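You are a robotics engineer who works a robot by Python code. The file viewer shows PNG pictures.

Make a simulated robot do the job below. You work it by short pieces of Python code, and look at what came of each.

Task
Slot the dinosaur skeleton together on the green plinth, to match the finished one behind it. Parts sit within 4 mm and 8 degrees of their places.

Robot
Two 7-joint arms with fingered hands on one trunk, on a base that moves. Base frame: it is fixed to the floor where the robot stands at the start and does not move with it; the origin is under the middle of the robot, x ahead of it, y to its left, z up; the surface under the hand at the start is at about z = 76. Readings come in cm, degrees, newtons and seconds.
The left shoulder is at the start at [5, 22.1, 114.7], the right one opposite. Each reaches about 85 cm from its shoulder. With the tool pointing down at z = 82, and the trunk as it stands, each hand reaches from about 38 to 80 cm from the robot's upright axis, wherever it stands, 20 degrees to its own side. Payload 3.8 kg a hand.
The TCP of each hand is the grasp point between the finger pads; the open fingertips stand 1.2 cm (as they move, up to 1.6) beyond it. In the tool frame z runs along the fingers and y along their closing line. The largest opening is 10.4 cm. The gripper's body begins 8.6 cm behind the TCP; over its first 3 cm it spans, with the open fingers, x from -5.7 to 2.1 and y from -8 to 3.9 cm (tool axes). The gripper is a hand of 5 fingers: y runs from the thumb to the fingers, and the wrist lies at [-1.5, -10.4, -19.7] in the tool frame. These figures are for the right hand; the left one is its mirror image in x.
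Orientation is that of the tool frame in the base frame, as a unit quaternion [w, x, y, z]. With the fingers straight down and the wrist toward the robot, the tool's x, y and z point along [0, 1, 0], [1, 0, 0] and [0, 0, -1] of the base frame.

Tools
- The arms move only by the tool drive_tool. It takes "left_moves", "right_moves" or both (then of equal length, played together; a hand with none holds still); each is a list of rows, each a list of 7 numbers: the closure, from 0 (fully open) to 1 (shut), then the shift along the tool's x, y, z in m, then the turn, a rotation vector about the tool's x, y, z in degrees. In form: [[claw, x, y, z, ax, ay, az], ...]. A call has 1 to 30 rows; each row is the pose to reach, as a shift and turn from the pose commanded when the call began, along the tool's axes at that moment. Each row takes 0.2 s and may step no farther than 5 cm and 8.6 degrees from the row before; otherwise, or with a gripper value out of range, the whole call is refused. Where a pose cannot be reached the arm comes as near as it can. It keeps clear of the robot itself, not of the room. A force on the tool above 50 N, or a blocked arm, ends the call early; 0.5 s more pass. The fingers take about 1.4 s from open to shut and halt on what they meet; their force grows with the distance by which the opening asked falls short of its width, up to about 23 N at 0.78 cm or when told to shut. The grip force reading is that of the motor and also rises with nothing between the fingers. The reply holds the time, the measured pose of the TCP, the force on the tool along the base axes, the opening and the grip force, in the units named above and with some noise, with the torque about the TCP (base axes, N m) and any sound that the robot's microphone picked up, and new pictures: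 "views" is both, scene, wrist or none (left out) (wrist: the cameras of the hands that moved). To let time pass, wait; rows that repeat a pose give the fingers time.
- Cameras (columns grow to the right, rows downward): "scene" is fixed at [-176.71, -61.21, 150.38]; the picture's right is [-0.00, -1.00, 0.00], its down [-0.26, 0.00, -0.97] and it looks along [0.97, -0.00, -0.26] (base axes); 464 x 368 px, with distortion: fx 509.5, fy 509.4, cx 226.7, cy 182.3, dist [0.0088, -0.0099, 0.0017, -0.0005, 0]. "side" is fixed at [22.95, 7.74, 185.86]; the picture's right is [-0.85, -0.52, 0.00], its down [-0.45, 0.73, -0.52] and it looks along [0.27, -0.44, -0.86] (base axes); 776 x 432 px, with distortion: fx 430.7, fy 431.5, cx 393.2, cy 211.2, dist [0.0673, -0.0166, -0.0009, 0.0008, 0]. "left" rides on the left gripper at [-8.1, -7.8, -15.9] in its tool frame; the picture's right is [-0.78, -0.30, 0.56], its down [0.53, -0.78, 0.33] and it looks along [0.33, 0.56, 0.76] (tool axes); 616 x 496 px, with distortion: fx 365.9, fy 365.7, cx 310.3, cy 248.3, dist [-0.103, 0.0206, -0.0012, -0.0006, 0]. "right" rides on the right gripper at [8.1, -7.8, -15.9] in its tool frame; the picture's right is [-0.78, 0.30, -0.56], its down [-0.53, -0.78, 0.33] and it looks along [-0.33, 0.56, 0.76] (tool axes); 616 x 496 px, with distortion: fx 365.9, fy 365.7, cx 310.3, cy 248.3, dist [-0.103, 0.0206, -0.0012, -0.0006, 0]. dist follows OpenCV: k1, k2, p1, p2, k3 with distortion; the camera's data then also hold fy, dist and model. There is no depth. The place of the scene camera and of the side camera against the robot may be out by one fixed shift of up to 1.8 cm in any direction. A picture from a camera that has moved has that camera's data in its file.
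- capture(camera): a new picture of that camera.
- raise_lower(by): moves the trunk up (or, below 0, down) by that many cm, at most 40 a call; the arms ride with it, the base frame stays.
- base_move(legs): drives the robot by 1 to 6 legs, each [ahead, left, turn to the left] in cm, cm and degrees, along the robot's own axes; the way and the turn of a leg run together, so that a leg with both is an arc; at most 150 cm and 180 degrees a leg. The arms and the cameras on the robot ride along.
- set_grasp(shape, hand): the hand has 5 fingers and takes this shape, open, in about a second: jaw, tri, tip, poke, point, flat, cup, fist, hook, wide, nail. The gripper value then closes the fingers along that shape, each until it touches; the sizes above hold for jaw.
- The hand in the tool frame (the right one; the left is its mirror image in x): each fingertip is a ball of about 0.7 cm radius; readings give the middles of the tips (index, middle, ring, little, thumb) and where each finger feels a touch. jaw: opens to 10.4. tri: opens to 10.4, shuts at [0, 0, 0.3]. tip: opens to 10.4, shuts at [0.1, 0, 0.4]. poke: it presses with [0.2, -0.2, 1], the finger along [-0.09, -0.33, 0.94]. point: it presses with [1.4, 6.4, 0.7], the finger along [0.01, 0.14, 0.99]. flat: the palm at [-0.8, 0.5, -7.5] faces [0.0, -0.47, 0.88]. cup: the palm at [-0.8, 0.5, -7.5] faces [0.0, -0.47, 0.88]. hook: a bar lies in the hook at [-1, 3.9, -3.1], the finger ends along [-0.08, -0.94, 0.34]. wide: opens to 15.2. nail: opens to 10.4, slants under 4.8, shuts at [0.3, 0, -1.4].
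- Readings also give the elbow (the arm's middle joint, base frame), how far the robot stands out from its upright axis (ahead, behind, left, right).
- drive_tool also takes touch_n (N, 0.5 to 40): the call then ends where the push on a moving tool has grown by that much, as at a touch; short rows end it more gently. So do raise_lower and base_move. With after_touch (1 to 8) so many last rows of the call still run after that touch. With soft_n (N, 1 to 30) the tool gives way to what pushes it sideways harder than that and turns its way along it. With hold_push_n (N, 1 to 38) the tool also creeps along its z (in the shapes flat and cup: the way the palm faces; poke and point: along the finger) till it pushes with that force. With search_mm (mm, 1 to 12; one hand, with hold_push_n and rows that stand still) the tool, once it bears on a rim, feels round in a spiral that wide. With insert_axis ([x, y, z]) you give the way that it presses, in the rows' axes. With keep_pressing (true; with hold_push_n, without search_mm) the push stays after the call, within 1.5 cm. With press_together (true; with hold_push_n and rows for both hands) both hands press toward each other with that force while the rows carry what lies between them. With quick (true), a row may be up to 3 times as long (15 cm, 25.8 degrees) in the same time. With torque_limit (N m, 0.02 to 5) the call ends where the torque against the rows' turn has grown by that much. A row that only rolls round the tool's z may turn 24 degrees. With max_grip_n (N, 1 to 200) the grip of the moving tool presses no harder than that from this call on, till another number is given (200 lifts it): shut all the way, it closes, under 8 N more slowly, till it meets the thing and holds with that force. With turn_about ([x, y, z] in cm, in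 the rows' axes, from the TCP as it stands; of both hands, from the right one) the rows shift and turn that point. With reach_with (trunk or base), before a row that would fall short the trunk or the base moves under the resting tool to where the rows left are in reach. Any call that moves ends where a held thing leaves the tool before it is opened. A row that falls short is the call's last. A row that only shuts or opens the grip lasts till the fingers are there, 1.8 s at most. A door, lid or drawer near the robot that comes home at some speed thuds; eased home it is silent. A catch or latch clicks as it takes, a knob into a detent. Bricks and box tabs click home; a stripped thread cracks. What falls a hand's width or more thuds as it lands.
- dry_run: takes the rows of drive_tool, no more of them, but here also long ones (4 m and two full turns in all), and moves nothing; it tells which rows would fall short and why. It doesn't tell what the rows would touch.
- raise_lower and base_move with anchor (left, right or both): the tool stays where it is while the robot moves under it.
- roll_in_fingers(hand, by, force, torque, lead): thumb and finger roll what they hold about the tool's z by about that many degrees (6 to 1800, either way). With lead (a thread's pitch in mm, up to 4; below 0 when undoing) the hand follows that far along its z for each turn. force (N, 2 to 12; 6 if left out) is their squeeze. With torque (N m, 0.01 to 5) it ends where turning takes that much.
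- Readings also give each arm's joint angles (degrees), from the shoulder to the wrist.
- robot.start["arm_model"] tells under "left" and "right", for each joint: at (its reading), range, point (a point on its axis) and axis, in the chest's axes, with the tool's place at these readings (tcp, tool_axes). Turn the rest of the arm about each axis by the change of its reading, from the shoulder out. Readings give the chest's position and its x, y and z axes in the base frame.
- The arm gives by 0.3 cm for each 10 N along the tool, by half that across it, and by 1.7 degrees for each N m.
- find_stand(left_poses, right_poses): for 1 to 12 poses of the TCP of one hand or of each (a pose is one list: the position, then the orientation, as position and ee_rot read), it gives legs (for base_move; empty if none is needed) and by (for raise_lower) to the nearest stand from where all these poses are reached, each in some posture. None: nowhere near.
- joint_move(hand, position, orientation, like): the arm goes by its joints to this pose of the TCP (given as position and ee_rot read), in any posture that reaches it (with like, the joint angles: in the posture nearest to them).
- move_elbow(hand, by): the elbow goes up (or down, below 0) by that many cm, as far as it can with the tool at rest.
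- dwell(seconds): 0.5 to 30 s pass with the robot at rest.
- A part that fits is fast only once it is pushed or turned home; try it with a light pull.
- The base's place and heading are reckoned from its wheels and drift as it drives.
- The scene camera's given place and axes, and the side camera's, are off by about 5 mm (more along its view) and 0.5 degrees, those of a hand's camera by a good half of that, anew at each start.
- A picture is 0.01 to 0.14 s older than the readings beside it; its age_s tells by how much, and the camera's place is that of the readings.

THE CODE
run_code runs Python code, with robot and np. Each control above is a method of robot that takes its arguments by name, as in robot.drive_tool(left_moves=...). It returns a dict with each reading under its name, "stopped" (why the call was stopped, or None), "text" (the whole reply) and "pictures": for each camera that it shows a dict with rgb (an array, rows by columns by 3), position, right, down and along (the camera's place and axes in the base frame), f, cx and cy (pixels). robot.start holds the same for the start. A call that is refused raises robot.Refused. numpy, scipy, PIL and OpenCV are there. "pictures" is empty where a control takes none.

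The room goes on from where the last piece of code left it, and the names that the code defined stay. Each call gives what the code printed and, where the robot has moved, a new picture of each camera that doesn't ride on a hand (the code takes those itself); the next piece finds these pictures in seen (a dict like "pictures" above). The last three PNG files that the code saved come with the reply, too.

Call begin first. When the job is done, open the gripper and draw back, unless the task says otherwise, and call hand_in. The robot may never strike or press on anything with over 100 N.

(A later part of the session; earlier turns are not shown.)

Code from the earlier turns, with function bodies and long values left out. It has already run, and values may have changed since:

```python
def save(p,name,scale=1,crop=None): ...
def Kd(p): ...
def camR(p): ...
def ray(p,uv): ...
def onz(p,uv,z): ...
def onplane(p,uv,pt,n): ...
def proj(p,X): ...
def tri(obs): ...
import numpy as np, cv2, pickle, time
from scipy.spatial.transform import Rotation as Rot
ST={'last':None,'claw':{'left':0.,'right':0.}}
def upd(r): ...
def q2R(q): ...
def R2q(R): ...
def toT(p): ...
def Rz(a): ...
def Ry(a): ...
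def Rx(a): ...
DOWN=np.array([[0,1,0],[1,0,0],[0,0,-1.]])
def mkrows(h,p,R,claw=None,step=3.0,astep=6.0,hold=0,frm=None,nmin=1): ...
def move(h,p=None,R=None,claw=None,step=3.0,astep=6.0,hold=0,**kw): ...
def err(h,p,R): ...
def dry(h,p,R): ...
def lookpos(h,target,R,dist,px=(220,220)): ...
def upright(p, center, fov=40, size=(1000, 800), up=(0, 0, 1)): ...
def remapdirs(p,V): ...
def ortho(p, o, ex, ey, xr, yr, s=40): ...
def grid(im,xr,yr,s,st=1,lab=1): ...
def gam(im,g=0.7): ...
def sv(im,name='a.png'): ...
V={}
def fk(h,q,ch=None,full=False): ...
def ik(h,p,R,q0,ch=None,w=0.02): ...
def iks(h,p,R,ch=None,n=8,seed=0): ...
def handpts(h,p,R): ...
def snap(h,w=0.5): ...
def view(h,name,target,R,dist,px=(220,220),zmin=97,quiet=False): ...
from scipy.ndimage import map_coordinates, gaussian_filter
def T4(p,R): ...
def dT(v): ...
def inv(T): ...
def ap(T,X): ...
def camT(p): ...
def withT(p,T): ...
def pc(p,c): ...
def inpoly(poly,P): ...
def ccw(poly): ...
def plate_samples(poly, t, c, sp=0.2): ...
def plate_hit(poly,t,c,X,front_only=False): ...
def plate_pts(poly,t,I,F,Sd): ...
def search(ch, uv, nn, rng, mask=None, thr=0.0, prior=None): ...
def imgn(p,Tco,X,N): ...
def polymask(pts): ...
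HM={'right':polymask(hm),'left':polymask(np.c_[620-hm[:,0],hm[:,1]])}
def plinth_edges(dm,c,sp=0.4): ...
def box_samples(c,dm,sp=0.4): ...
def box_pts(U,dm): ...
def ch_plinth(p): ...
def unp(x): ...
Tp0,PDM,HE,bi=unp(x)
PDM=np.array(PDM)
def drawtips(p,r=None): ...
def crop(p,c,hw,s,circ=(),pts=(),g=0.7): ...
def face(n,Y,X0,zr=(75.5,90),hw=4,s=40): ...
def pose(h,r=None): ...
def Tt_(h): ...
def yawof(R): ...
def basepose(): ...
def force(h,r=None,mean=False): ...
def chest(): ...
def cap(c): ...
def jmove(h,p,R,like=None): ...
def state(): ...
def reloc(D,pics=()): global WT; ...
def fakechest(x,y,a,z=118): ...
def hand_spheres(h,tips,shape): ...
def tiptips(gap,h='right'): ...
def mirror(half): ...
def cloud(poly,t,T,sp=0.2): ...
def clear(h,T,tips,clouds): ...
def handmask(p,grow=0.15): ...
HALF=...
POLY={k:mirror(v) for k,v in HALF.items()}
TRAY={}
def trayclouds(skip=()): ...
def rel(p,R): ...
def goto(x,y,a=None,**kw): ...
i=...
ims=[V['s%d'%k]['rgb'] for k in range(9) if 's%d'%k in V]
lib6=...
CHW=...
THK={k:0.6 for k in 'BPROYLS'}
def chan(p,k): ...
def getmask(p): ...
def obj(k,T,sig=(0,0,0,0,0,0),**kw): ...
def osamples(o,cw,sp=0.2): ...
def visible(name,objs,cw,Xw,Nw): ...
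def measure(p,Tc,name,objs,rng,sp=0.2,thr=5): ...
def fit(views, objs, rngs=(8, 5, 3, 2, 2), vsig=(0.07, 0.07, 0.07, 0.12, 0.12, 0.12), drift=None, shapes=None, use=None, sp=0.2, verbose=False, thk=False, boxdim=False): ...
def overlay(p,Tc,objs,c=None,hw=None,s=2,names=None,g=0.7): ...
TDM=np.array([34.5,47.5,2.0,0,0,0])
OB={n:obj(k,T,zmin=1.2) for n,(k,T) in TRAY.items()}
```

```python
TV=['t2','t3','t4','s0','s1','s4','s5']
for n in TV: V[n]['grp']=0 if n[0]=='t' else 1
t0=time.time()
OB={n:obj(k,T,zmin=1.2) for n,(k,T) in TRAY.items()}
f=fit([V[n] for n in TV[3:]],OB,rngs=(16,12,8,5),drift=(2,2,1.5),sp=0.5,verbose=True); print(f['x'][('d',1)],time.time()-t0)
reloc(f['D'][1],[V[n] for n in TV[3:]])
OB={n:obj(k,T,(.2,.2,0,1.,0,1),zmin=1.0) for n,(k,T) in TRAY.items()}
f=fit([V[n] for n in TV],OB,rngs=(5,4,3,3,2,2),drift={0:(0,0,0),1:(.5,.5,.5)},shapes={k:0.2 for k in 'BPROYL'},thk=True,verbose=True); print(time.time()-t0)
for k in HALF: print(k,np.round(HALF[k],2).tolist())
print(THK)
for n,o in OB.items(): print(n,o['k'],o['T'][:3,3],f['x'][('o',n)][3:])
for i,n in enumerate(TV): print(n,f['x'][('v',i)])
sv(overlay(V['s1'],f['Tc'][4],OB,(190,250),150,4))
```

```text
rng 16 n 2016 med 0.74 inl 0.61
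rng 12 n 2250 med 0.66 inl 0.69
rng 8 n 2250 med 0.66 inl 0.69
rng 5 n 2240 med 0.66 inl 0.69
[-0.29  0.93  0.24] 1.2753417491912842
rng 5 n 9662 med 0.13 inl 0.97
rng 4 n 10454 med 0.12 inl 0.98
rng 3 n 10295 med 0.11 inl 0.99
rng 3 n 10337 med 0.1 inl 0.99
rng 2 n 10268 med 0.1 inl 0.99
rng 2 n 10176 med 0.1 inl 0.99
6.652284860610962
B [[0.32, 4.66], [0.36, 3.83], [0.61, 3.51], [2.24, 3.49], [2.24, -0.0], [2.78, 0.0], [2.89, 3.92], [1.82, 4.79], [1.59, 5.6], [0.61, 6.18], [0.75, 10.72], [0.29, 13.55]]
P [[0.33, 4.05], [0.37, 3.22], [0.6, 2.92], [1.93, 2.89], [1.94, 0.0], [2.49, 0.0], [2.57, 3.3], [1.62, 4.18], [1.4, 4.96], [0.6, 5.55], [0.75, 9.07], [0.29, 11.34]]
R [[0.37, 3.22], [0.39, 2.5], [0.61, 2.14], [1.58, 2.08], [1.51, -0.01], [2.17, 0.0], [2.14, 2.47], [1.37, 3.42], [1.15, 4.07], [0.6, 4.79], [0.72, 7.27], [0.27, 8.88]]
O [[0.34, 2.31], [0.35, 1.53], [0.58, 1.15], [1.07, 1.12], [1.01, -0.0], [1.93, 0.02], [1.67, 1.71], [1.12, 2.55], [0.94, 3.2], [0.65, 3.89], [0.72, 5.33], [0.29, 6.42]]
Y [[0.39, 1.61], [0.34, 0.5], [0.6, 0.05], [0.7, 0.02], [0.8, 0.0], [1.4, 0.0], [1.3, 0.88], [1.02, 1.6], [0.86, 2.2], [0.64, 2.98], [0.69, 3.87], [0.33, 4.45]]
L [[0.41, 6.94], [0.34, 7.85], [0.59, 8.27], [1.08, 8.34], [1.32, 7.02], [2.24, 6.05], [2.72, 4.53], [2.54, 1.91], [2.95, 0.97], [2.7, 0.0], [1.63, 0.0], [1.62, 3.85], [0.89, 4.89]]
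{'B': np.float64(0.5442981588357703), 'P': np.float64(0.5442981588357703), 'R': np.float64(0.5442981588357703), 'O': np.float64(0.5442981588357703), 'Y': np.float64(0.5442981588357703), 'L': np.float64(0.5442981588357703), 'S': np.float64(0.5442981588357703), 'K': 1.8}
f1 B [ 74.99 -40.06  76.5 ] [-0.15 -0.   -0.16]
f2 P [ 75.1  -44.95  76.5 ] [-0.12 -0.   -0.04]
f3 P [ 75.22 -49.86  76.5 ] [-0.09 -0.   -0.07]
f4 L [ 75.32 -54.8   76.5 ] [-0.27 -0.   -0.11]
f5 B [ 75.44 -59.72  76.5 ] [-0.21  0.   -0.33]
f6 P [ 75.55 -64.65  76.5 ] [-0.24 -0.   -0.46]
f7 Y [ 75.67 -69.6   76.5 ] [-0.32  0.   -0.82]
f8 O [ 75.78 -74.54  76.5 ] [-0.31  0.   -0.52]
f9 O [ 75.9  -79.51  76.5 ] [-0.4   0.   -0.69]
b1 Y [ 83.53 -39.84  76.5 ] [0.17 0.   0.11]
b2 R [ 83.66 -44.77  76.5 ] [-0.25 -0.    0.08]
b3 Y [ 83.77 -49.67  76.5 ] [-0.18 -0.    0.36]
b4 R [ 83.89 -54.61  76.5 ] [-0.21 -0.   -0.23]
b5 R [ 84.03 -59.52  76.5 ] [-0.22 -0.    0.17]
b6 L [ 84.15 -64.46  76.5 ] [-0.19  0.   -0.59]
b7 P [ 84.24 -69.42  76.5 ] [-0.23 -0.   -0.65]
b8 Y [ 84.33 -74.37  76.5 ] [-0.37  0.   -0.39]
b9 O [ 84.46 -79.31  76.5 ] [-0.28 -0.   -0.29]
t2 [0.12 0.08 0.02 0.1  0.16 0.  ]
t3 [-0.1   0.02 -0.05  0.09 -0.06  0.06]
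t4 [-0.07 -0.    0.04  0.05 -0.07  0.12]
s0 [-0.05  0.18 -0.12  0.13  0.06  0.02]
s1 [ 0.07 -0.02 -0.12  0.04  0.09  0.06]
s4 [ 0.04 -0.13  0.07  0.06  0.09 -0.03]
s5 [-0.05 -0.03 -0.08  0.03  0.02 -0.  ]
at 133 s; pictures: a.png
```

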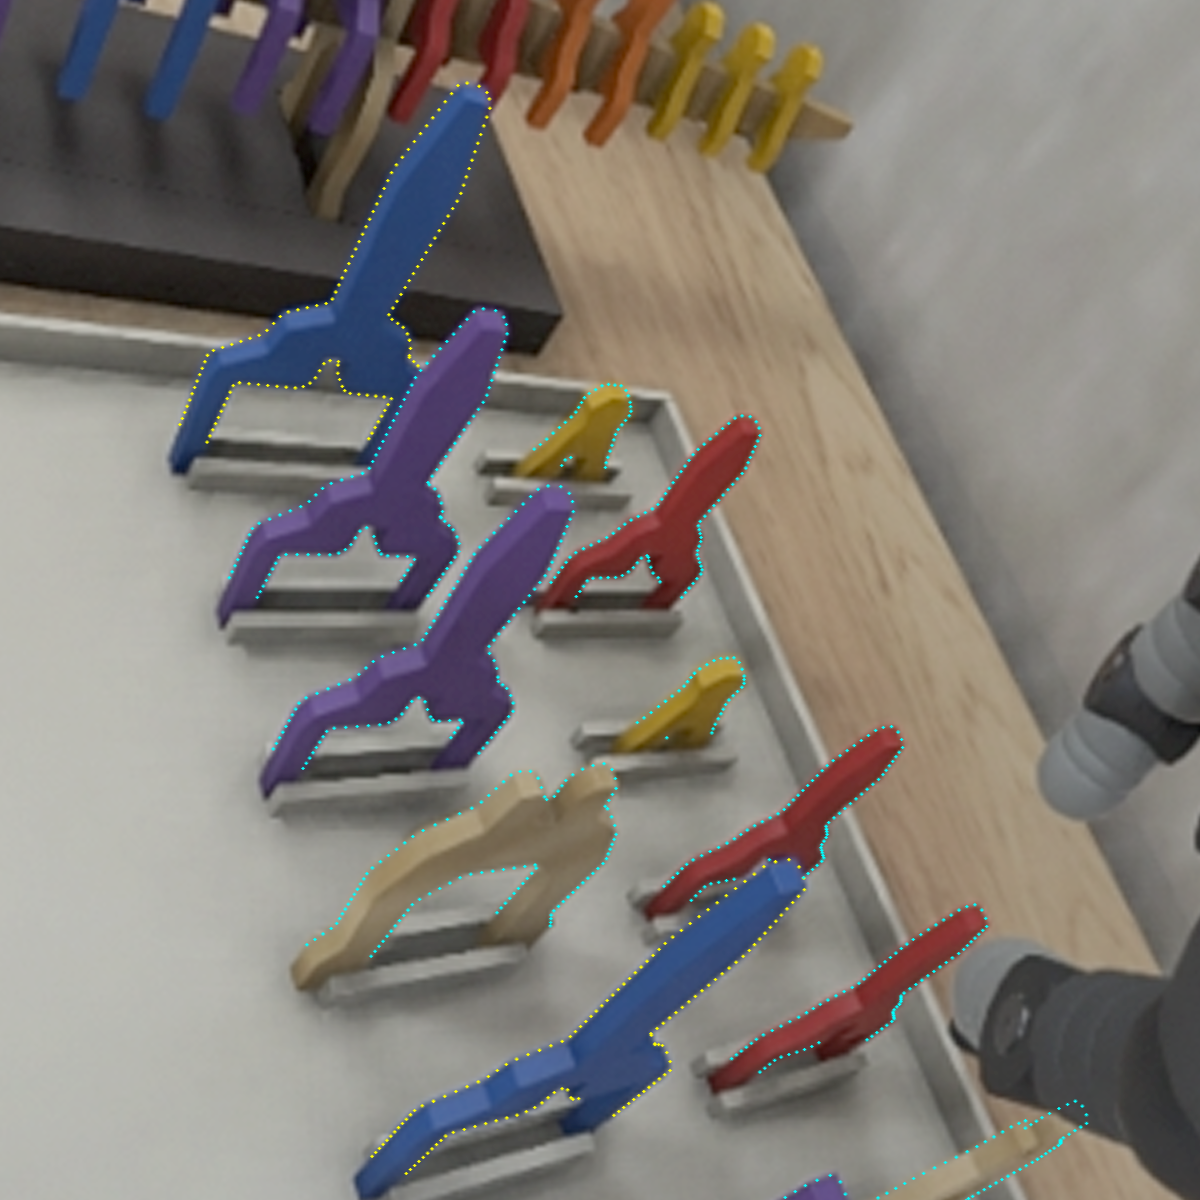

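```python
for n,o in OB.items(): TRAY[n][1]=T4(o['T'][:3,3],Rz(1.35))
for i,n in enumerate(TV): V[n].update(withT(V[n],f['Tc'][i]))
TDM=np.array([34.2,46.4,2.1,0,0,0])
O2={'tray':obj('tray',T4([71.6,-60.1,78.2],Rz(1.35)),(.5,.5,.2,0,0,.5))}
O2.update({n:obj(k,T,occ=True) for n,(k,T) in TRAY.items()})
f=fit([V[n] for n in TV],O2,rngs=(8,6,4,3,2,2),vsig=(.01,)*6,boxdim=True,verbose=True); print(TDM,O2['tray']['T'][:3,3],yawof(O2['tray']['T']),f['q'])
TTRAY=O2['tray']['T'].copy()
p,R=pose('right'); move('right',[66,-72,108],R)
goto(9,-48,0); state()
R=Rz(45)@Ry(-15)@DOWN; p=np.array([60,-62,108.])
q,e,m=ik('right',p,R,[50,50,-50,100,70,-50,-10]); print(q,e,m)
r=jmove('right',p,R,like=q); goto(15,-46); state()
```

```text
rng 8 n 922 med 0.17 inl 0.98
rng 6 n 950 med 0.18 inl 0.99
rng 4 n 946 med 0.18 inl 0.99
rng 3 n 947 med 0.18 inl 0.99
rng 2 n 947 med 0.18 inl 0.99
rng 2 n 947 med 0.18 inl 0.99
[34.39 46.69  2.06  0.    0.    0.  ] [ 72.04 -59.89  77.54] 1.3174789682792418 {(0, 'tray'): (149, 0.71), (1, 'tray'): (169, 0.96), (2, 'tray'): (212, 0.68), (3, 'tray'): (130, 0.98), (4, 'tray'): (115, 0.93), (5, 'tray'): (171, 0.82), (6, 'tray'): (154, 0.99)}
t 136.4 base [  8.66 -47.81   0.04] chest [  8.28 -47.95 120.92] trunk [-28.1, 17.6]
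left [ 50.4  -20.03 106.  ] z [ 0.37 -0.21 -0.91] y [ 0.79 -0.45  0.43] gap 9.61 gf 0.0 F [ 0.66 -0.46 -0.5 ] J [-11.  44.  33. 137.  74. -66. -11.] elb [  9.    -4.41 101.15]
right [ 50.48 -94.58 107.12] z [ 0.34 -0.09 -0.94] y [ 0.91 -0.22  0.35] gap 1.82 gf 0.0 F [-0.49  0.1   0.3 ] J [ 17. 147. -43. 132. 164.  14. -27.] elb [  9.58 -88.01 143.53]
[ 67.04  63.2  -51.86 115.23  81.99 -54.83   2.79] 0.0012091124655905147 28.774045255088623
t 141.4 base [ 15.22 -46.33   0.54] chest [ 14.53 -46.14 120.96] trunk [-28.1, 17.5]
left [ 56.89 -18.41 106.02] z [ 0.37 -0.21 -0.91] y [ 0.79 -0.45  0.42] gap 9.61 gf 0.1 F [-0.67 -0.21  0.8 ] J [-11.  44.  33. 137.  74. -66. -11.] elb [ 15.61  -2.56 100.76]
right [ 66.35 -60.21 108.05] z [ 0.18  0.18 -0.97] y [0.68 0.68 0.26] gap 1.82 gf 0.0 F [ 0.48 -0.99 -0.4 ] J [ 65.  62. -49. 115.  81. -56.   3.] elb [ 33.46 -92.92 114.5 ]
at 141 s; pictures: scene, side
```

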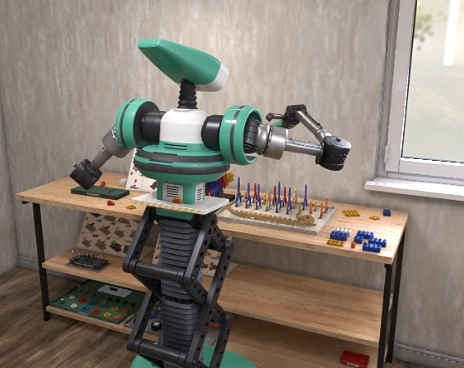

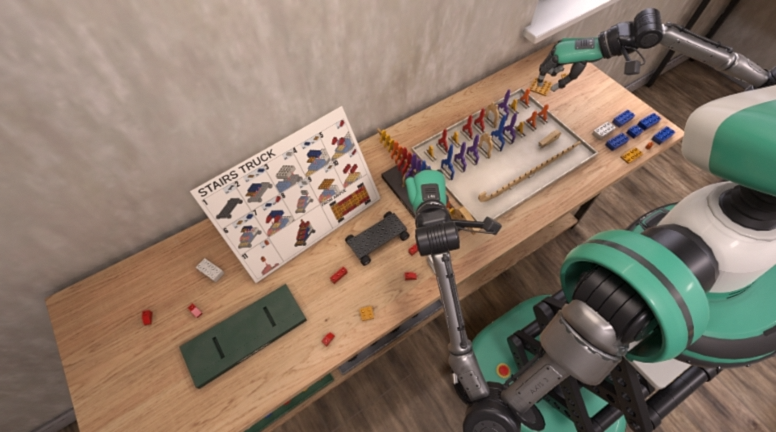

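```python
lib7=r'''
CH={'left':np.eye(4),'right':np.eye(4)}
def trueT(h): return CH[h]@Tt_(h)
def moveT(h,T,**kw):
    Tr=inv(CH[h])@T; return move(h,Tr[:3,3],Tr[:3,:3],**kw)
def errT(h,T):
    A=trueT(h); return A[:3,3]-T[:3,3], Rot.from_matrix(A[:3,:3]@T[:3,:3].T).as_rotvec(degrees=True)
def settle(h,T,n=3,tol=0.04,atol=0.2,**kw):
    for i in range(n):
        d,a=errT(h,T)
        if np.abs(d).max()<tol and np.abs(a).max()<atol: break
        moveT(h,T,hold=2,step=1.0,astep=3,**kw)
    return errT(h,T)
def up(T,d):
    T=T.copy(); T[:3,3]+=(np.array([0,0,d]) if np.isscalar(d) else np.array(d,float)); return T
def trayobjs():
    o={n:obj(k,T,zmin=1.2) for n,(k,T) in TRAY.items()}; o['tray']=obj('tray',TTRAY,w=0.3); return o
def qual(f):
    n=sum(v[0] for v in f['q'].values()); return n,round(sum(v[0]*v[1] for v in f['q'].values())/max(n,1),2)
def locate(views,objs,far=True):
    best=None
    starts=[(0,0)]+([(1.3,0),(-1.3,0),(0,1.3),(0,-1.3),(1.3,1.3),(-1.3,1.3),(1.3,-1.3),(-1.3,-1.3),(2.6,0),(-2.6,0),(0,2.6),(0,-2.6)] if far else [])
    for p in views: p['grp']=0; getmask(p)
    for s in starts:
        D0=T4([s[0],s[1],0],np.eye(3)); vs=[dict(withT(p,D0@camT(p)),Tt=D0@p['Tt']) for p in views]
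        f=fit(vs,objs,rngs=(16,12,8,5,3,2),drift=(2,2,1.5),sp=0.45)
        if f is None: continue
        n,g=qual(f)
        if best is None or g>best[0]: best=(g,f['D'][0]@D0,n)
        if g>0.8: break
    print('locate: good',best[0],'n',best[2],'shift',ap(best[1],views[0]['Tt'][:3,3])-views[0]['Tt'][:3,3],'yaw',round(yawof(best[1]),2))
    if best[0]>0.55: reloc(best[1],views)
    else: raise RuntimeError('locate failed')
    for h in CH: CH[h]=np.eye(4)
    return best[0]
def refine(views,objs,rngs=(5,3,2,2),**kw):
    f=fit(views,objs,rngs=rngs,vsig=kw.pop('vsig',(.15,.15,.12,.2,.2,.2)),**kw)
    for p,Tc in zip(views,f['Tc']): CH[p['cam']]=Tc@inv(camT(p)); p['Tfit']=Tc
    return f
def claw_for(gap): return float(np.interp(gap,[0,1.13,1.82,10.4],[1,0.9,0.8,0]))
'''
exec(lib7); open('lib7.py','w').write(lib7)
p=view('right','loc',[77,-55,80],Rz(50)@Ry(-15)@DOWN,34,(200,215),zmin=94)
locate([p],trayobjs())
nm='f4'; tilt=40
R=TRAY[nm][1][:3,:3]@Ry(-tilt)@Rz(90)@DOWN; G=T4(TRAY[nm][1][:3,3]+[0,0,6.0]-R[:,2]*.35,R)
cl=trayclouds()
for d in (0,1,2,3,5,7,9): print(d,clear('right',up(G,d),tiptips(1.9),cl),clear('right',up(G,-R[:,2]*d),tiptips(1.9),cl))
print(ik('right',G[:3,3],R,ST['last']['right_joint angles']))
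moveT('right',up(G,12)); moveT('right',up(G,-R[:,2]*4+[0,0,3]),step=1.5); p=snap('right'); O=trayobjs(); f=refine([p],O); print(qual(f),f['x'],ST['last']['right_fingertips'])
sv(overlay(p,f['Tc'][0],O,G[:3,3],130,4)); state()
```

```text
loc [ 73.77 -68.91  96.52] (array([-0.01,  0.06,  0.11]), 0.31) [ 55.  57. -48.  88.  97. -51. -36.] elb [ 33.97 -92.36 110.79]
locate: good 0.92 n 888 shift [ 0.09 -0.32  0.  ] yaw -0.21
0 {'f4': 0.32, 'f3': 0.67, 'f5': 1.46, 'f2': 4.89} {'f4': 0.32, 'f3': 0.67, 'f5': 1.46, 'f2': 4.89}
1 {'f4': 0.55, 'f3': 0.64, 'f5': 1.44, 'f2': 4.88} {'f4': 0.56, 'f3': 1.04, 'f5': 1.7, 'f2': 5.11}
2 {'f4': 0.58, 'f3': 0.65, 'f5': 1.43, 'f2': 4.94} {'f4': 0.56, 'f3': 1.4, 'f5': 2.01, 'f2': 5.43}
3 {'f3': 0.76, 'f4': 0.79, 'f5': 1.42, 'f2': 5.01} {'f4': 0.84, 'f3': 1.83, 'f5': 2.36, 'f2': 5.84}
5 {'f3': 1.03, 'f5': 1.53, 'f4': 2.26, 'f2': 5.33} {'f4': 2.2, 'f5': 3.08, 'f3': 3.11, 'f2': 6.68}
7 {'f5': 1.7, 'f3': 2.22, 'f4': 4.12, 'f2': 6.12} {'f4': 4.03, 'f5': 4.04, 'f3': 4.47, 'f2': 7.55}
9 {'f5': 2.5, 'f3': 3.91, 'f4': 6.06, 'f2': 7.18} {'f5': 5.32, 'f3': 5.84, 'f4': 5.96, 'f2': 8.64}
(array([ 43.31,  34.48, -52.16,  83.69,  69.27, -38.15, -79.17]), np.float64(0.0005165340865445516), np.float64(57.47611876185823))
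(1200, 0.89) {('v', 0): array([-0.14,  0.15, -0.21,  0.2 ,  0.23,  0.12])} [[0.0, 1.66, 0.42], [-0.97, -0.34, -4.73], [-2.46, -0.68, -5.46], [-3.69, -0.82, -6.2], [0.0, -1.75, 0.31]]
t 147.8 base [ 15.38 -46.45   0.33] chest [ 14.75 -46.13 120.98] trunk [-28.1, 17.5]
left [ 57.33 -18.46 106.03] z [ 0.37 -0.21 -0.9 ] y [ 0.78 -0.45  0.43] gap 9.61 gf 0.0 F [-0.09 -0.27 -0.1 ] J [-11.  44.  33. 137.  74. -66. -11.] elb [ 15.89  -2.77 100.77]
right [ 72.47 -54.95  88.77] z [ 0.64  0.01 -0.76] y [-0.02  1.   -0.  ] gap 1.82 gf 0.1 F [ 0.89 -0.46 -0.3 ] J [ 52.  45. -62.  98.  68. -38. -63.] elb [ 36.33 -87.05 106.31]
at 148 s; pictures: scene, side, a.png
```

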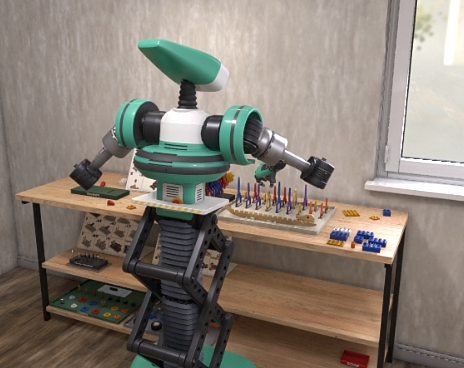

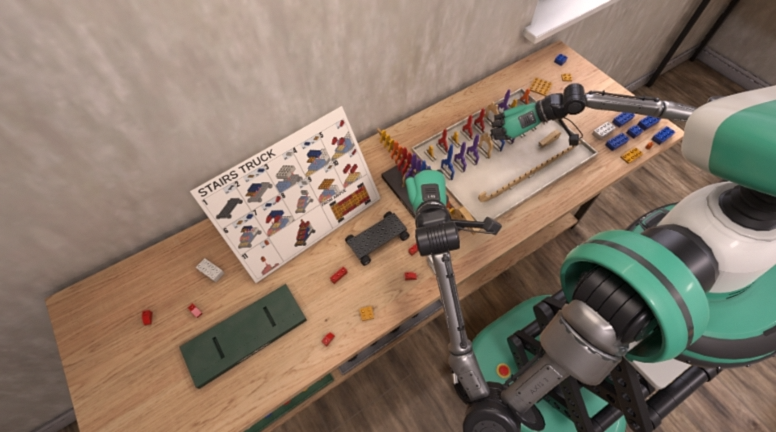

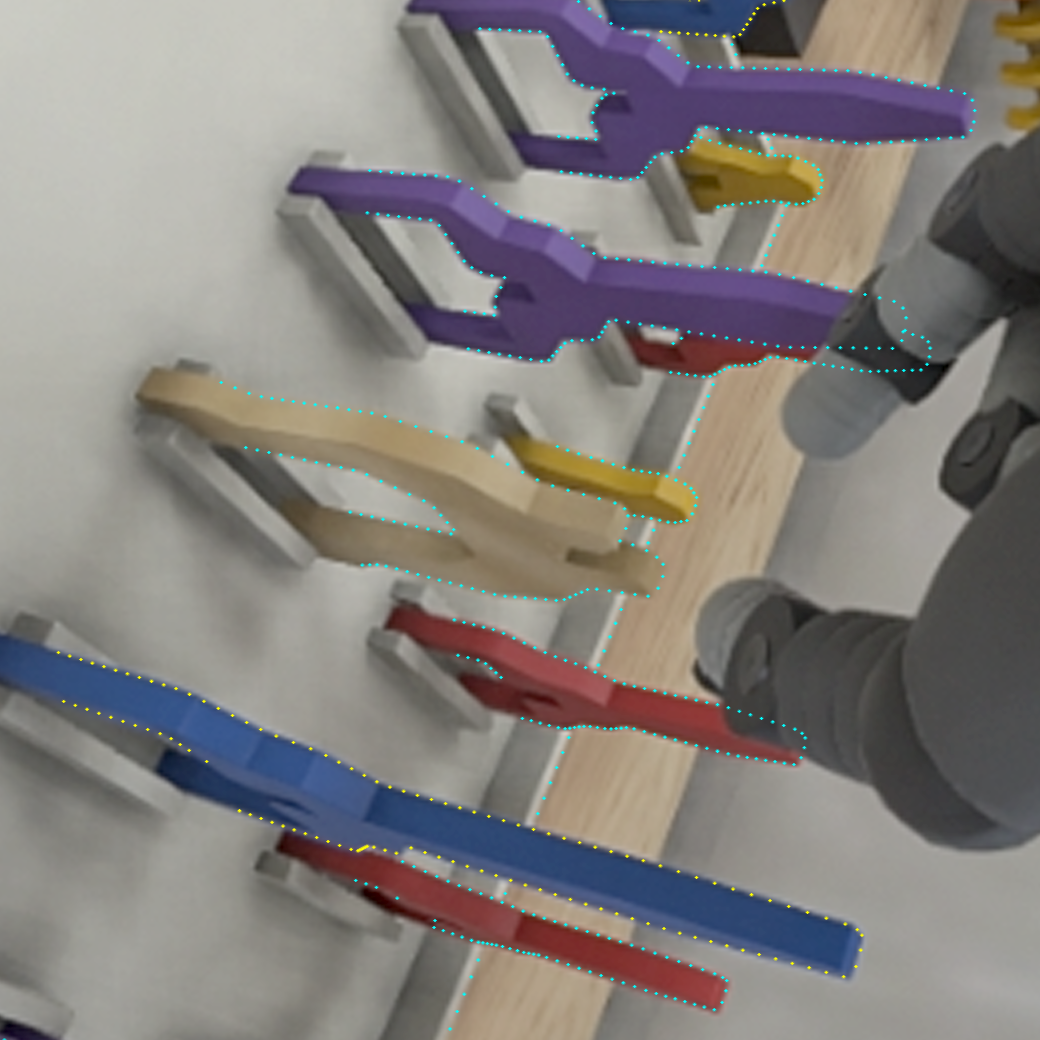

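```python
moveT('right',up(G,-R[:,2]*4),step=1.0); print(settle('right',up(G,-R[:,2]*4)))
r=moveT('right',G,step=0.7,touch_n=4); print(settle('right',G,touch_n=4),force('right'))
p=snap('right'); f=refine([p],trayobjs()); print(qual(f),f['x'],errT('right',G))
print(settle('right',G,touch_n=4))
def grip(h,claw,n=3,**kw):
    ST['claw'][h]=claw
    return upd(robot.drive_tool(**{h+'_moves':[[claw,0,0,0,0,0,0]]*n},**kw))
r=grip('right',1.0,4,max_grip_n=15); print({k:v for k,v in r.items() if k.startswith('right')})
p=snap('right'); O=trayobjs(); O[nm]['sig']=np.array([.2,.2,.1,2,2,2.]); f=refine([p],O); print(qual(f),f['x'])
sv(overlay(p,f['Tc'][0],O,G[:3,3],110,4))
```

```text
(array([-0.04, -0.02, -0.  ]), array([ 0.11, -0.  ,  0.05]))
(array([0.09, 0.  , 0.02]), array([-0.45, -0.14, -0.04])) [0.05 0.13 0.6 ]
(841, 0.89) {('v', 0): array([-0.04,  0.02, -0.21,  0.22,  0.3 ,  0.12])} (array([ 0.2 , -0.16,  0.01]), array([-0.43, -0.06, -0.04]))
(array([ 0.05, -0.07, -0.06]), array([-0.32, -0.03, -0.  ]))
{'right_position': [44.16, -82.55, 82.91], 'right_ee_rot': [0.336, 0.196, 0.918, -0.077], 'right_contact_force': [0.0, 0.1, 0.6], 'right_mean force': [-0.09, 0.26, 0.05], 'right_moment': [-0.02, -0.01, -0.03], 'right_finger_gap': 0.17, 'right_finger_force': 15.2, 'right_shape': 'tip', 'right_fingertips': [[0.2, 0.72, 0.35], [-0.91, -0.33, -5.63], [-2.43, -0.67, -6.33], [-3.56, -0.79, -6.95], [0.14, -0.8, 0.31]], 'right_touch': [[0.24, 0.26, 0.44], None, None, None, [0.13, -0.26, 0.34]], 'right_joint angles': [51.9, 38.6, -65.0, 84.3, 73.1, -31.9, -73.8], 'right_elbow': [-2.47, -93.07, 104.97], "right joints allow a turn about the tool's z of": [80.0, -190.0]}
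(859, 0.9) {('v', 0): array([-0.02,  0.09, -0.19,  0.18,  0.13,  0.15]), ('o', 'f4'): array([-0.01, -0.03,  0.01, -0.17, -0.35, -0.06])}
at 161 s; pictures: scene, side, a.png
```

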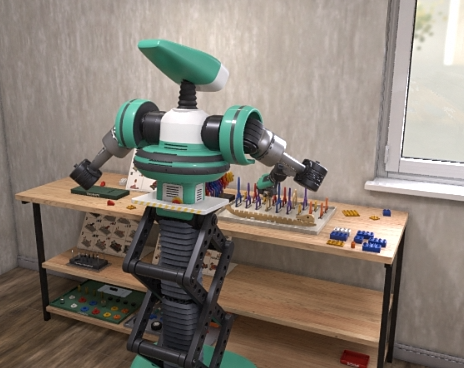

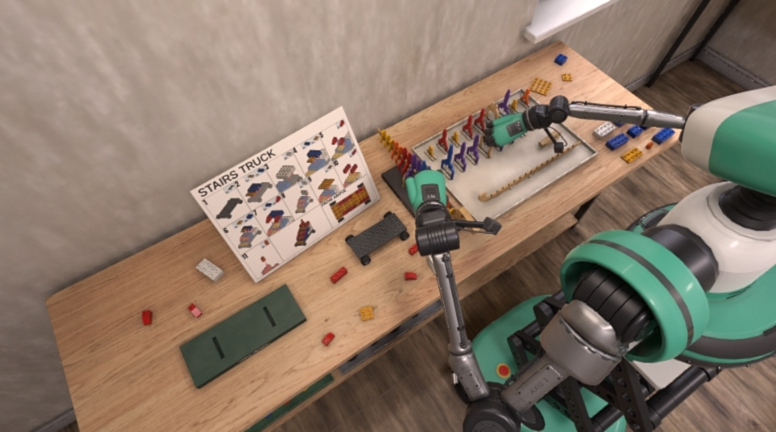

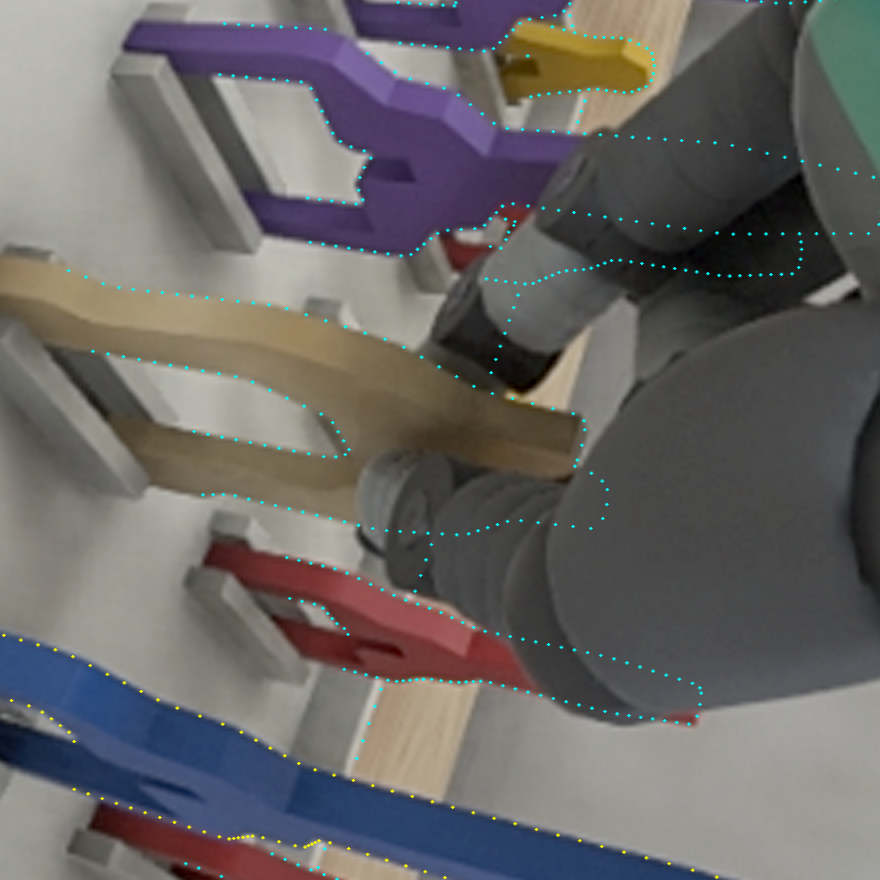

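```python
HELD={'k':'L','rel':inv(trueT('right'))@O[nm]['T']}
T=trueT('right'); r=moveT('right',up(T,2),step=0.5,touch_n=6); print(force('right'),r['right_finger_force'])
moveT('right',up(T,8),step=1.5)
del TRAY[nm]
def heldobj(sig=(.15,.1,.15,2,4,2),h='right'):
    rel=HELD['rel']; pv=ap(inv(rel),[0,0,.35]); return obj(HELD['k'],trueT(h)@rel,sig,piv=pv)
p=snap('right'); O=trayobjs(); O['held']=heldobj(); O['held']['zmin']=1.0; f=refine([p],O); print(qual(f),f['x'],f['q'][(0,'held')])
HELD['rel']=inv(trueT('right'))@O['held']['T']
moveT('right',up(trueT('right'),10))
Rc=Ry(-40)@Rz(90)@DOWN
move('right',*rel([50,-12,108],Rc)); state()
sv(overlay(p,f['Tc'][0],O,(280,290),130,3))
```

```text
[-0.31  0.18 -0.5 ] 15.0
(1258, 0.82) {('v', 0): array([-0.01, -0.01, -0.15,  0.18,  0.23,  0.12]), ('o', 'held'): array([-0.04,  0.03,  0.  ,  1.17,  2.31, -0.45])} (88, 0.03)
t 166.7 base [ 15.38 -46.45   0.33] chest [ 14.62 -46.31 121.04] trunk [-28.1, 17.5]
left [ 57.31 -18.46 106.04] z [ 0.37 -0.21 -0.9 ] y [ 0.78 -0.45  0.43] gap 9.61 gf 0.0 F [-0.18 -0.09  0.8 ] J [-11.  44.  33. 137.  74. -66. -11.] elb [ 15.68  -2.75 100.79]
right [ 65.32 -57.99 107.98] z [ 0.64  0.   -0.77] y [-0.  1.  0.] gap 0.12 gf 14.9 F [ 0.18 -0.14 -0.6 ] J [ 65.  61. -51. 122.  79. -56. -48.] elb [ 33.45 -92.68 114.39]
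at 167 s; pictures: scene, side, a.png
```

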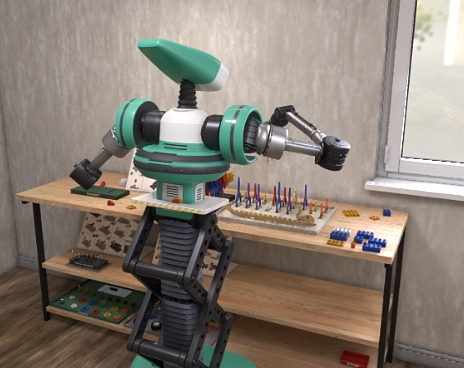

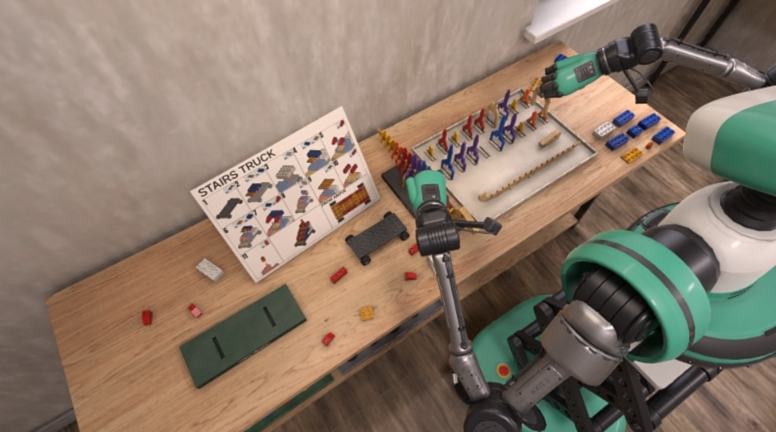

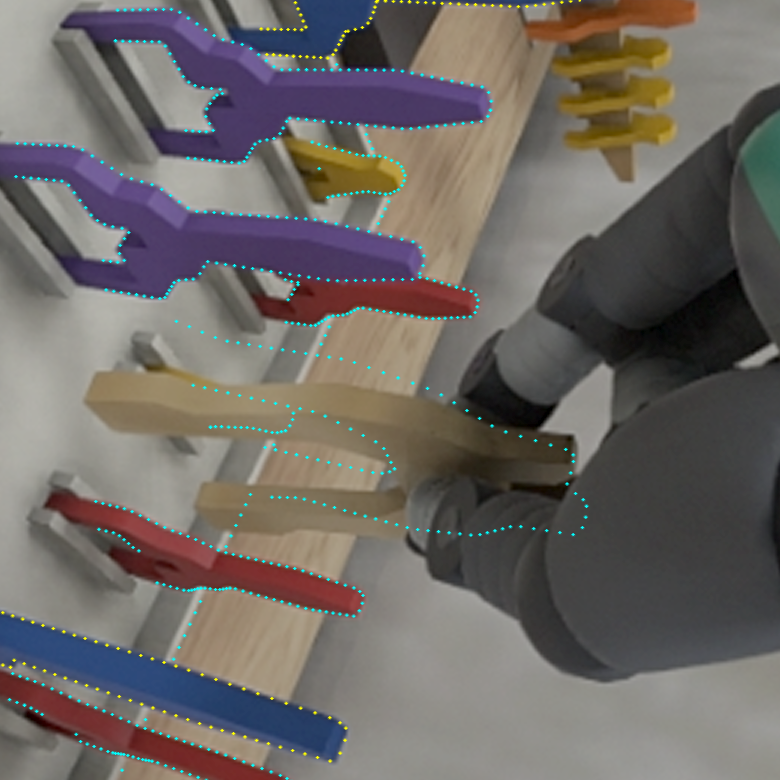

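```python
goto(10,32); state()
TPL=Tp0.copy(); BUILT={}
def plobjs():
    o={n:obj(k,T,**kw) for n,(k,T,kw) in BUILT.items()}; o['plinth']=obj('plinth',TPL); return o
SL=[TPL@T4([0,s*PDM[3],0],np.eye(3)) for s in (-1,1)]
print(SL[0][:3,3],SL[1][:3,3])
pl=view('left','loc',[63,33,80],Rz(-62)@Ry(-28)@DOWN,33,(420,190),zmin=84)
locate([pl],plobjs())
move('right',SL[1][:3,3]+[0,0,12],TPL[:3,:3]@Rc); state()
pr=snap('right'); pl=cap('left')
sv(np.hstack([gam(pr['rgb']),gam(pl['rgb'])]))
```

```text
t 171.6 base [10.86 31.42  0.13] chest [  9.95  31.93 121.04] trunk [-28.2, 17.5]
left [ 52.37  59.9  105.92] z [ 0.37 -0.22 -0.9 ] y [ 0.78 -0.45  0.43] gap 9.61 gf 0.1 F [ 0.18  0.09 -0.2 ] J [-11.  44.  33. 137.  74. -66. -11.] elb [ 10.97  75.5  101.  ]
right [ 60.83  20.38 108.07] z [ 0.64  0.01 -0.77] y [-0.01  1.    0.  ] gap 0.1 gf 15.4 F [-0.57  0.73  0.7 ] J [ 65.  61. -51. 122.  79. -56. -48.] elb [ 29.45 -14.82 114.62]
[62.98 23.55 78.21] [62.64 36.8  78.21]
loc [62.88 49.69 87.7 ] (array([ 0.18, -0.26, -0.04]), 0.21) [ 19.  33. -10.  90.  90. -62. -64.] elb [23.35 68.89 97.6 ]
locate: good 0.97 n 196 shift [-0.81 -0.3   0.  ] yaw 0.35
t 176.5 base [10.16 30.79  0.48] chest [  9.39  31.22 121.07] trunk [-28.2, 17.5]
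left [62.26 49.16 87.65] z [ 0.22 -0.41 -0.88] y [ 0.42 -0.78  0.47] gap 9.61 gf 0.2 F [0.23 0.44 0.  ] J [ 19.  33. -10.  90.  90. -62. -64.] elb [22.12 68.94 97.6 ]
right [62.69 36.79 90.21] z [ 0.64  0.02 -0.77] y [-0.02  1.    0.  ] gap 0.0 gf 14.9 F [-0.04  0.09  0.  ] J [ 54.  29. -68. 102.  41. -46. -35.] elb [ 35.12  -2.39 104.02]
at 177 s; pictures: scene, side, a.png
```

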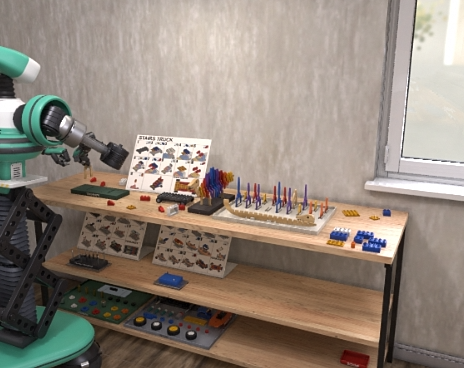

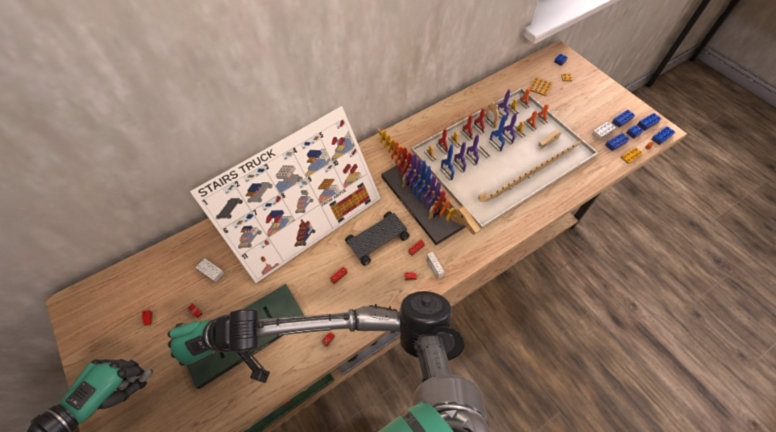

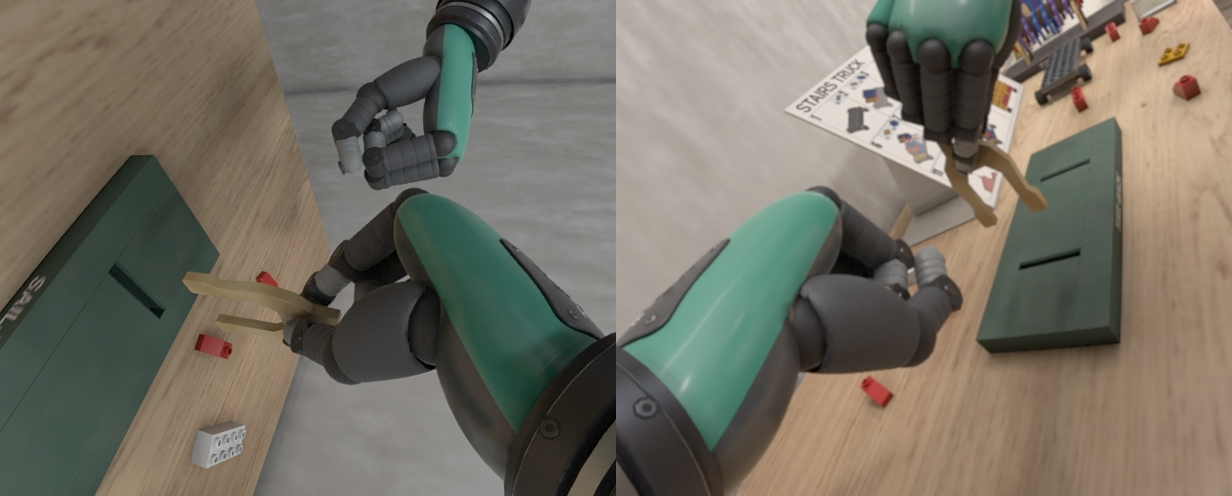

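```python
f=refine([pr,pl],plobjs()); print(f['x'],f['q']); print(ST['last']['right_fingertips'],ST['last']['right_touch'])
a,b=withT(pr,f['Tc'][0]),withT(pl,f['Tc'][1])
Xn,e1=tri([(a,(186.5,280)),(b,(425,207))]); Xf,e2=tri([(a,(218,321)),(b,(373,223))]); Xp=ap(trueT('right'),[0.15,0,0.35]); print(Xn,Xf,Xp,e1,e2,np.linalg.norm(Xn-Xf))
def frame3(Xn,Xf,Xp):
    ex=(Xf-Xn)/np.linalg.norm(Xf-Xn); m=(Xn+Xf)/2; ez=Xp-m; ez-=ex*(ez@ex); ez/=np.linalg.norm(ez); return T4(m,np.stack([ex,np.cross(ez,ex),ez],1))
Th=frame3(Xn,Xf,Xp); print(ap(inv(Th),Xp),Rot.from_matrix(Th[:3,:3]).as_rotvec(degrees=True))
O=plobjs(); O['held']=obj('L',Th,(.2,.2,.2,3,3,3),piv=(0,0,6))
f=refine([pr,pl],O,rngs=(6,4,3,2,2)); print(f['x'],f['q']); print(Rot.from_matrix(O['held']['T'][:3,:3]).as_rotvec(degrees=True),ap(inv(O['held']['T'])@trueT('right'),[0.15,0,.35]))
sv(np.hstack([overlay(pr,f['Tc'][0],O,(250,300),80,4),overlay(pl,f['Tc'][1],O,(380,180),80,4)]))
```

```text
{('v', 0): array([-0.02,  0.35, -0.01,  0.24,  0.12, -0.02]), ('v', 1): array([-0.04, -0.  ,  0.04,  0.31, -0.13,  0.06])} {(0, 'plinth'): (108, 0.95), (1, 'plinth'): (196, 0.93)}
[[0.22, 0.62, 0.4], [-0.96, -0.19, -5.73], [-2.51, -0.47, -6.59], [-3.68, -0.49, -7.15], [0.15, -0.83, 0.33]] [[0.19, 0.19, 0.44], None, None, None, [0.13, -0.42, 0.25]]
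[60.22 36.72 83.67] [64.96 36.68 83.64] [62.76 37.12 89.83] [array([0.5, 0.3]), array([0.4, 0.1])] [array([2.4, 1.4]), array([2. , 0.9])] 4.7358139354459965
[ 0.14 -0.    6.19] [-3.93  0.31 -0.38]
{('v', 0): array([-0.02,  0.33,  0.01,  0.25,  0.17, -0.01]), ('v', 1): array([-0.03, -0.  ,  0.03,  0.29, -0.16,  0.05]), ('o', 'held'): array([-0.14, -0.05,  0.04,  0.24, -1.99, -0.76])} {(0, 'plinth'): (103, 1.0), (0, 'held'): (128, 0.14), (1, 'plinth'): (185, 0.97), (1, 'held'): (144, 0.38)}
[-3.69 -1.71 -1.07] [0.29 0.04 6.15]
at 177 s; pictures: a.png
```

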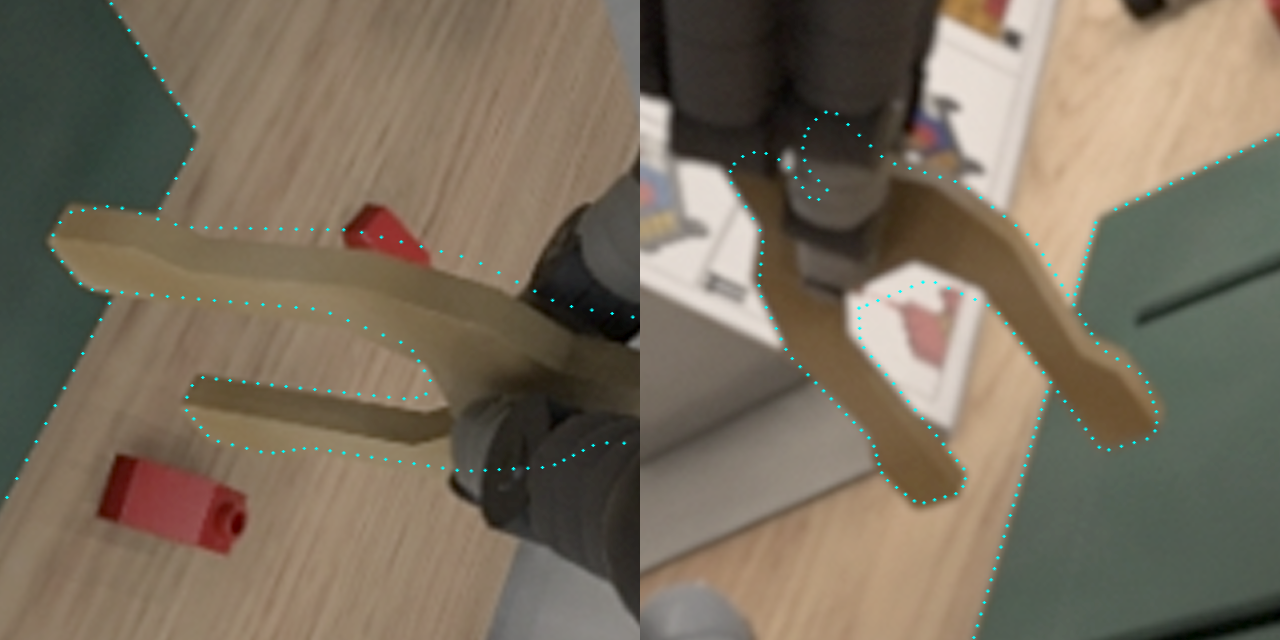

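```python
CH['right']=np.eye(4)
T=trueT('right'); moveT('right',up(T,-3.8),step=1,touch_n=3)
pr=snap('right'); pl=cap('left'); print(ST['last']['right_fingertips'],ST['last']['right_touch'],ST['last']['right_finger_gap'])
sv(np.hstack([crop(pr,(240,300),75,4.4,g=0.5),crop(pl,(410,230),75,4.4,g=0.5)]))
```

```text
[[0.22, 0.62, 0.4], [-0.96, -0.19, -5.73], [-2.51, -0.47, -6.59], [-3.68, -0.49, -7.15], [0.15, -0.83, 0.33]] [[0.16, 0.15, 0.47], None, None, None, [0.09, -0.37, 0.26]] 0.0
at 179 s; pictures: scene, side, a.png
```

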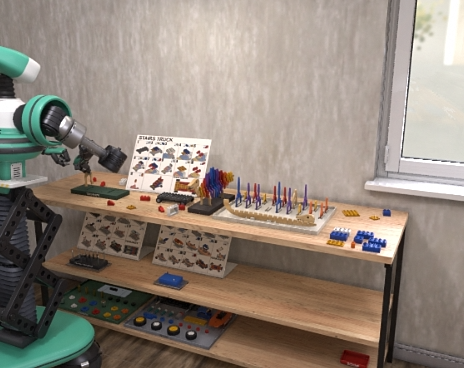

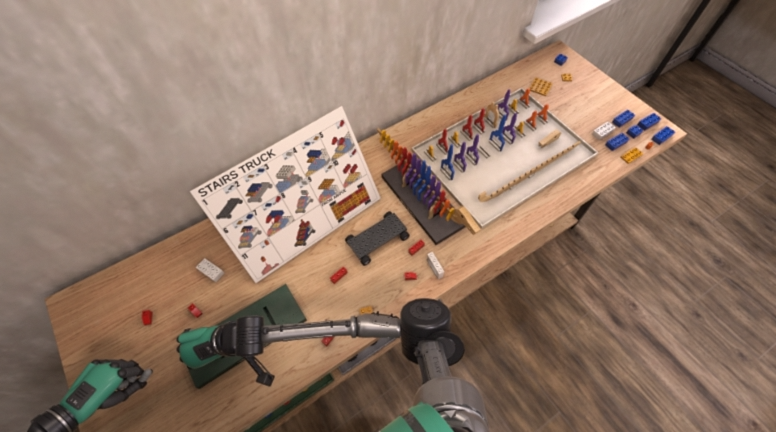

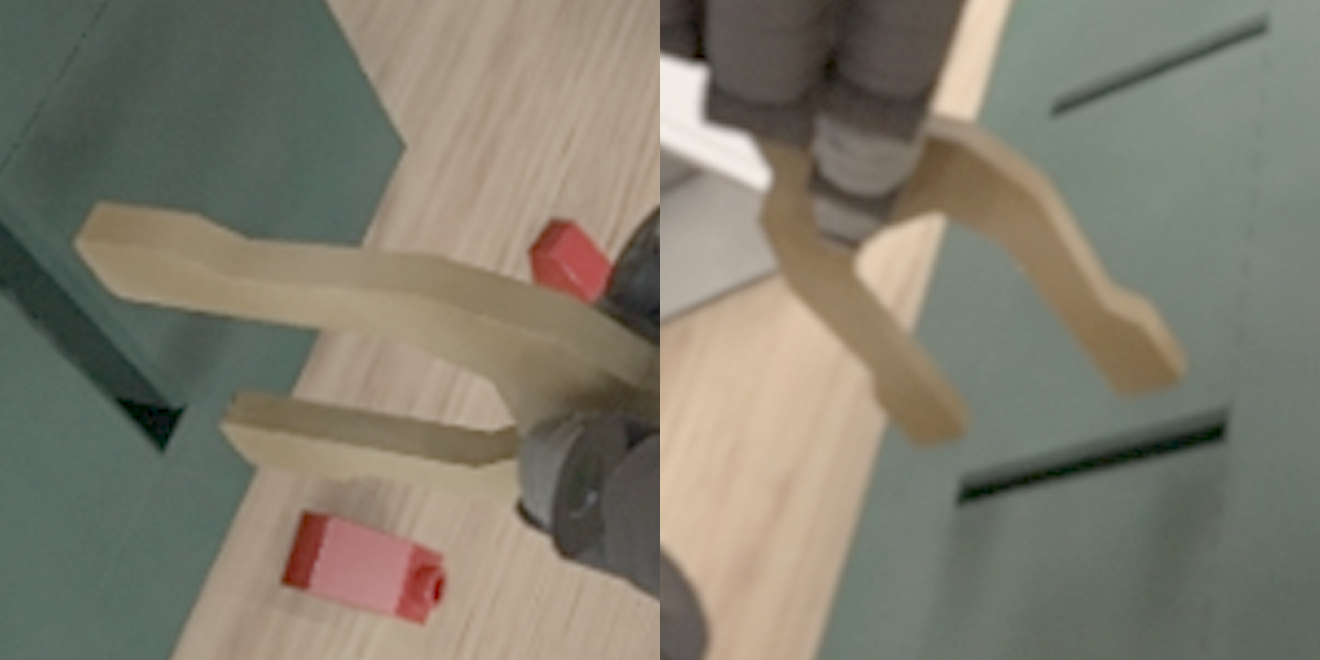

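```python
lib8=r'''
def ratio(p):
    if 'ch_ratio' not in p:
        f=gaussian_filter(p['rgb'].astype(np.float32),(0.6,0.6,0)); p['ch_ratio']=-100*(f[...,2]+3)/(0.75*f[...,1]+0.25*f[...,0]+3)
    return p['ch_ratio']
_measure0=measure
def measure(p,Tc,name,objs,rng,sp=0.2,thr=5):
    k=objs[name]['k']
    s=_measure0(p,Tc,name,objs,rng,sp,thr if k not in 'LSK' else 11)
    if s is not None and k in ('L','S','K'):
        Q,ok,st=search(ratio(p),s['uv'],s['nn'],rng,getmask(p),thr=2.5)
        u=ok&~s['ok']; s['Q'][u]=Q[u]; s['ok']=s['ok']|ok
    return s
def rv(T): return Rot.from_matrix(T[:3,:3]).as_rotvec(degrees=True)
'''
exec(lib8); open('lib8.py','w').write(lib8)
f=refine([pr,pl],plobjs(),vsig=(.1,.1,.1,.15,.15,.15)); print(f['x'])
a,b=withT(pr,f['Tc'][0]),withT(pl,f['Tc'][1])
def uvc(c,hw,s,xy): return (int(c[0]-hw)+xy[0]/s,int(c[1]-hw)+xy[1]/s)
Xn,e1=tri([(a,uvc((240,300),75,4.4,(100,250))),(b,uvc((410,230),75,4.4,(1152-660,383)))]); print(Xn,e1)
Th=T4([Xn[0]+2.2,Xn[1],Xn[2]],Rx(-8))
O=plobjs(); O['held']=obj('L',Th,(.3,.3,.3,4,3,3),piv=(0,0,0))
f=refine([pr,pl],O,rngs=(8,6,4,3),vsig=(.1,.1,.1,.15,.15,.15))
f=refine([pr,pl],O,rngs=(4,3,3,2,2),shapes={'L':0.08},vsig=(.1,.1,.1,.15,.15,.15)); print(f['x'],f['q']); print(rv(O['held']['T']),ap(inv(O['held']['T'])@trueT('right'),[0.15,0,.35]),np.round(HALF['L'],2).tolist())
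print('rel slot',(inv(SL[1])@O['held']['T'])[:3,3],rv(inv(SL[1])@O['held']['T']))
sv(np.hstack([overlay(pr,f['Tc'][0],O,(255,300),80,4),overlay(pl,f['Tc'][1],O,(400,220),80,4)]))
```

```text
{('v', 0): array([ 0.04,  0.27,  0.03,  0.23,  0.13, -0.02]), ('v', 1): array([-0.02,  0.  ,  0.01,  0.25, -0.09,  0.03])}
[60.42 36.7  79.79] [array([0.2, 0.2]), array([0.2, 0.1])]
{('v', 0): array([ 0.04,  0.28,  0.02,  0.24,  0.1 , -0.02]), ('v', 1): array([-0.02, -0.  ,  0.01,  0.24, -0.1 ,  0.03]), ('o', 'held'): array([-0.02,  0.01,  0.14,  0.05,  0.07, -0.26]), ('s', 'L'): array([ 0.  ,  0.  ,  0.  ,  0.  , -0.  ,  0.01, -0.03,  0.01, -0.06, -0.03, -0.01,  0.01, -0.04,  0.02, -0.03,  0.04,  0.01,  0.01,  0.09, -0.13,
       -0.02, -0.09, -0.03,  0.03,  0.05,  0.13])} {(0, 'plinth'): (104, 1.0), (0, 'held'): (132, 0.72), (1, 'plinth'): (179, 0.99), (1, 'held'): (150, 0.89)}
[-1.26 -0.02 -0.73] [0.2  0.29 6.  ] [[0.41, 6.94], [0.34, 7.85], [0.59, 8.28], [1.05, 8.35], [1.26, 6.99], [2.23, 6.06], [2.68, 4.55], [2.52, 1.95], [2.97, 0.98], [2.79, -0.13], [1.6, -0.09], [1.59, 3.88], [0.94, 5.02]]
rel slot [-0.03 -0.13  1.79] [-1.26 -0.   -2.2 ]
at 179 s; pictures: a.png
```

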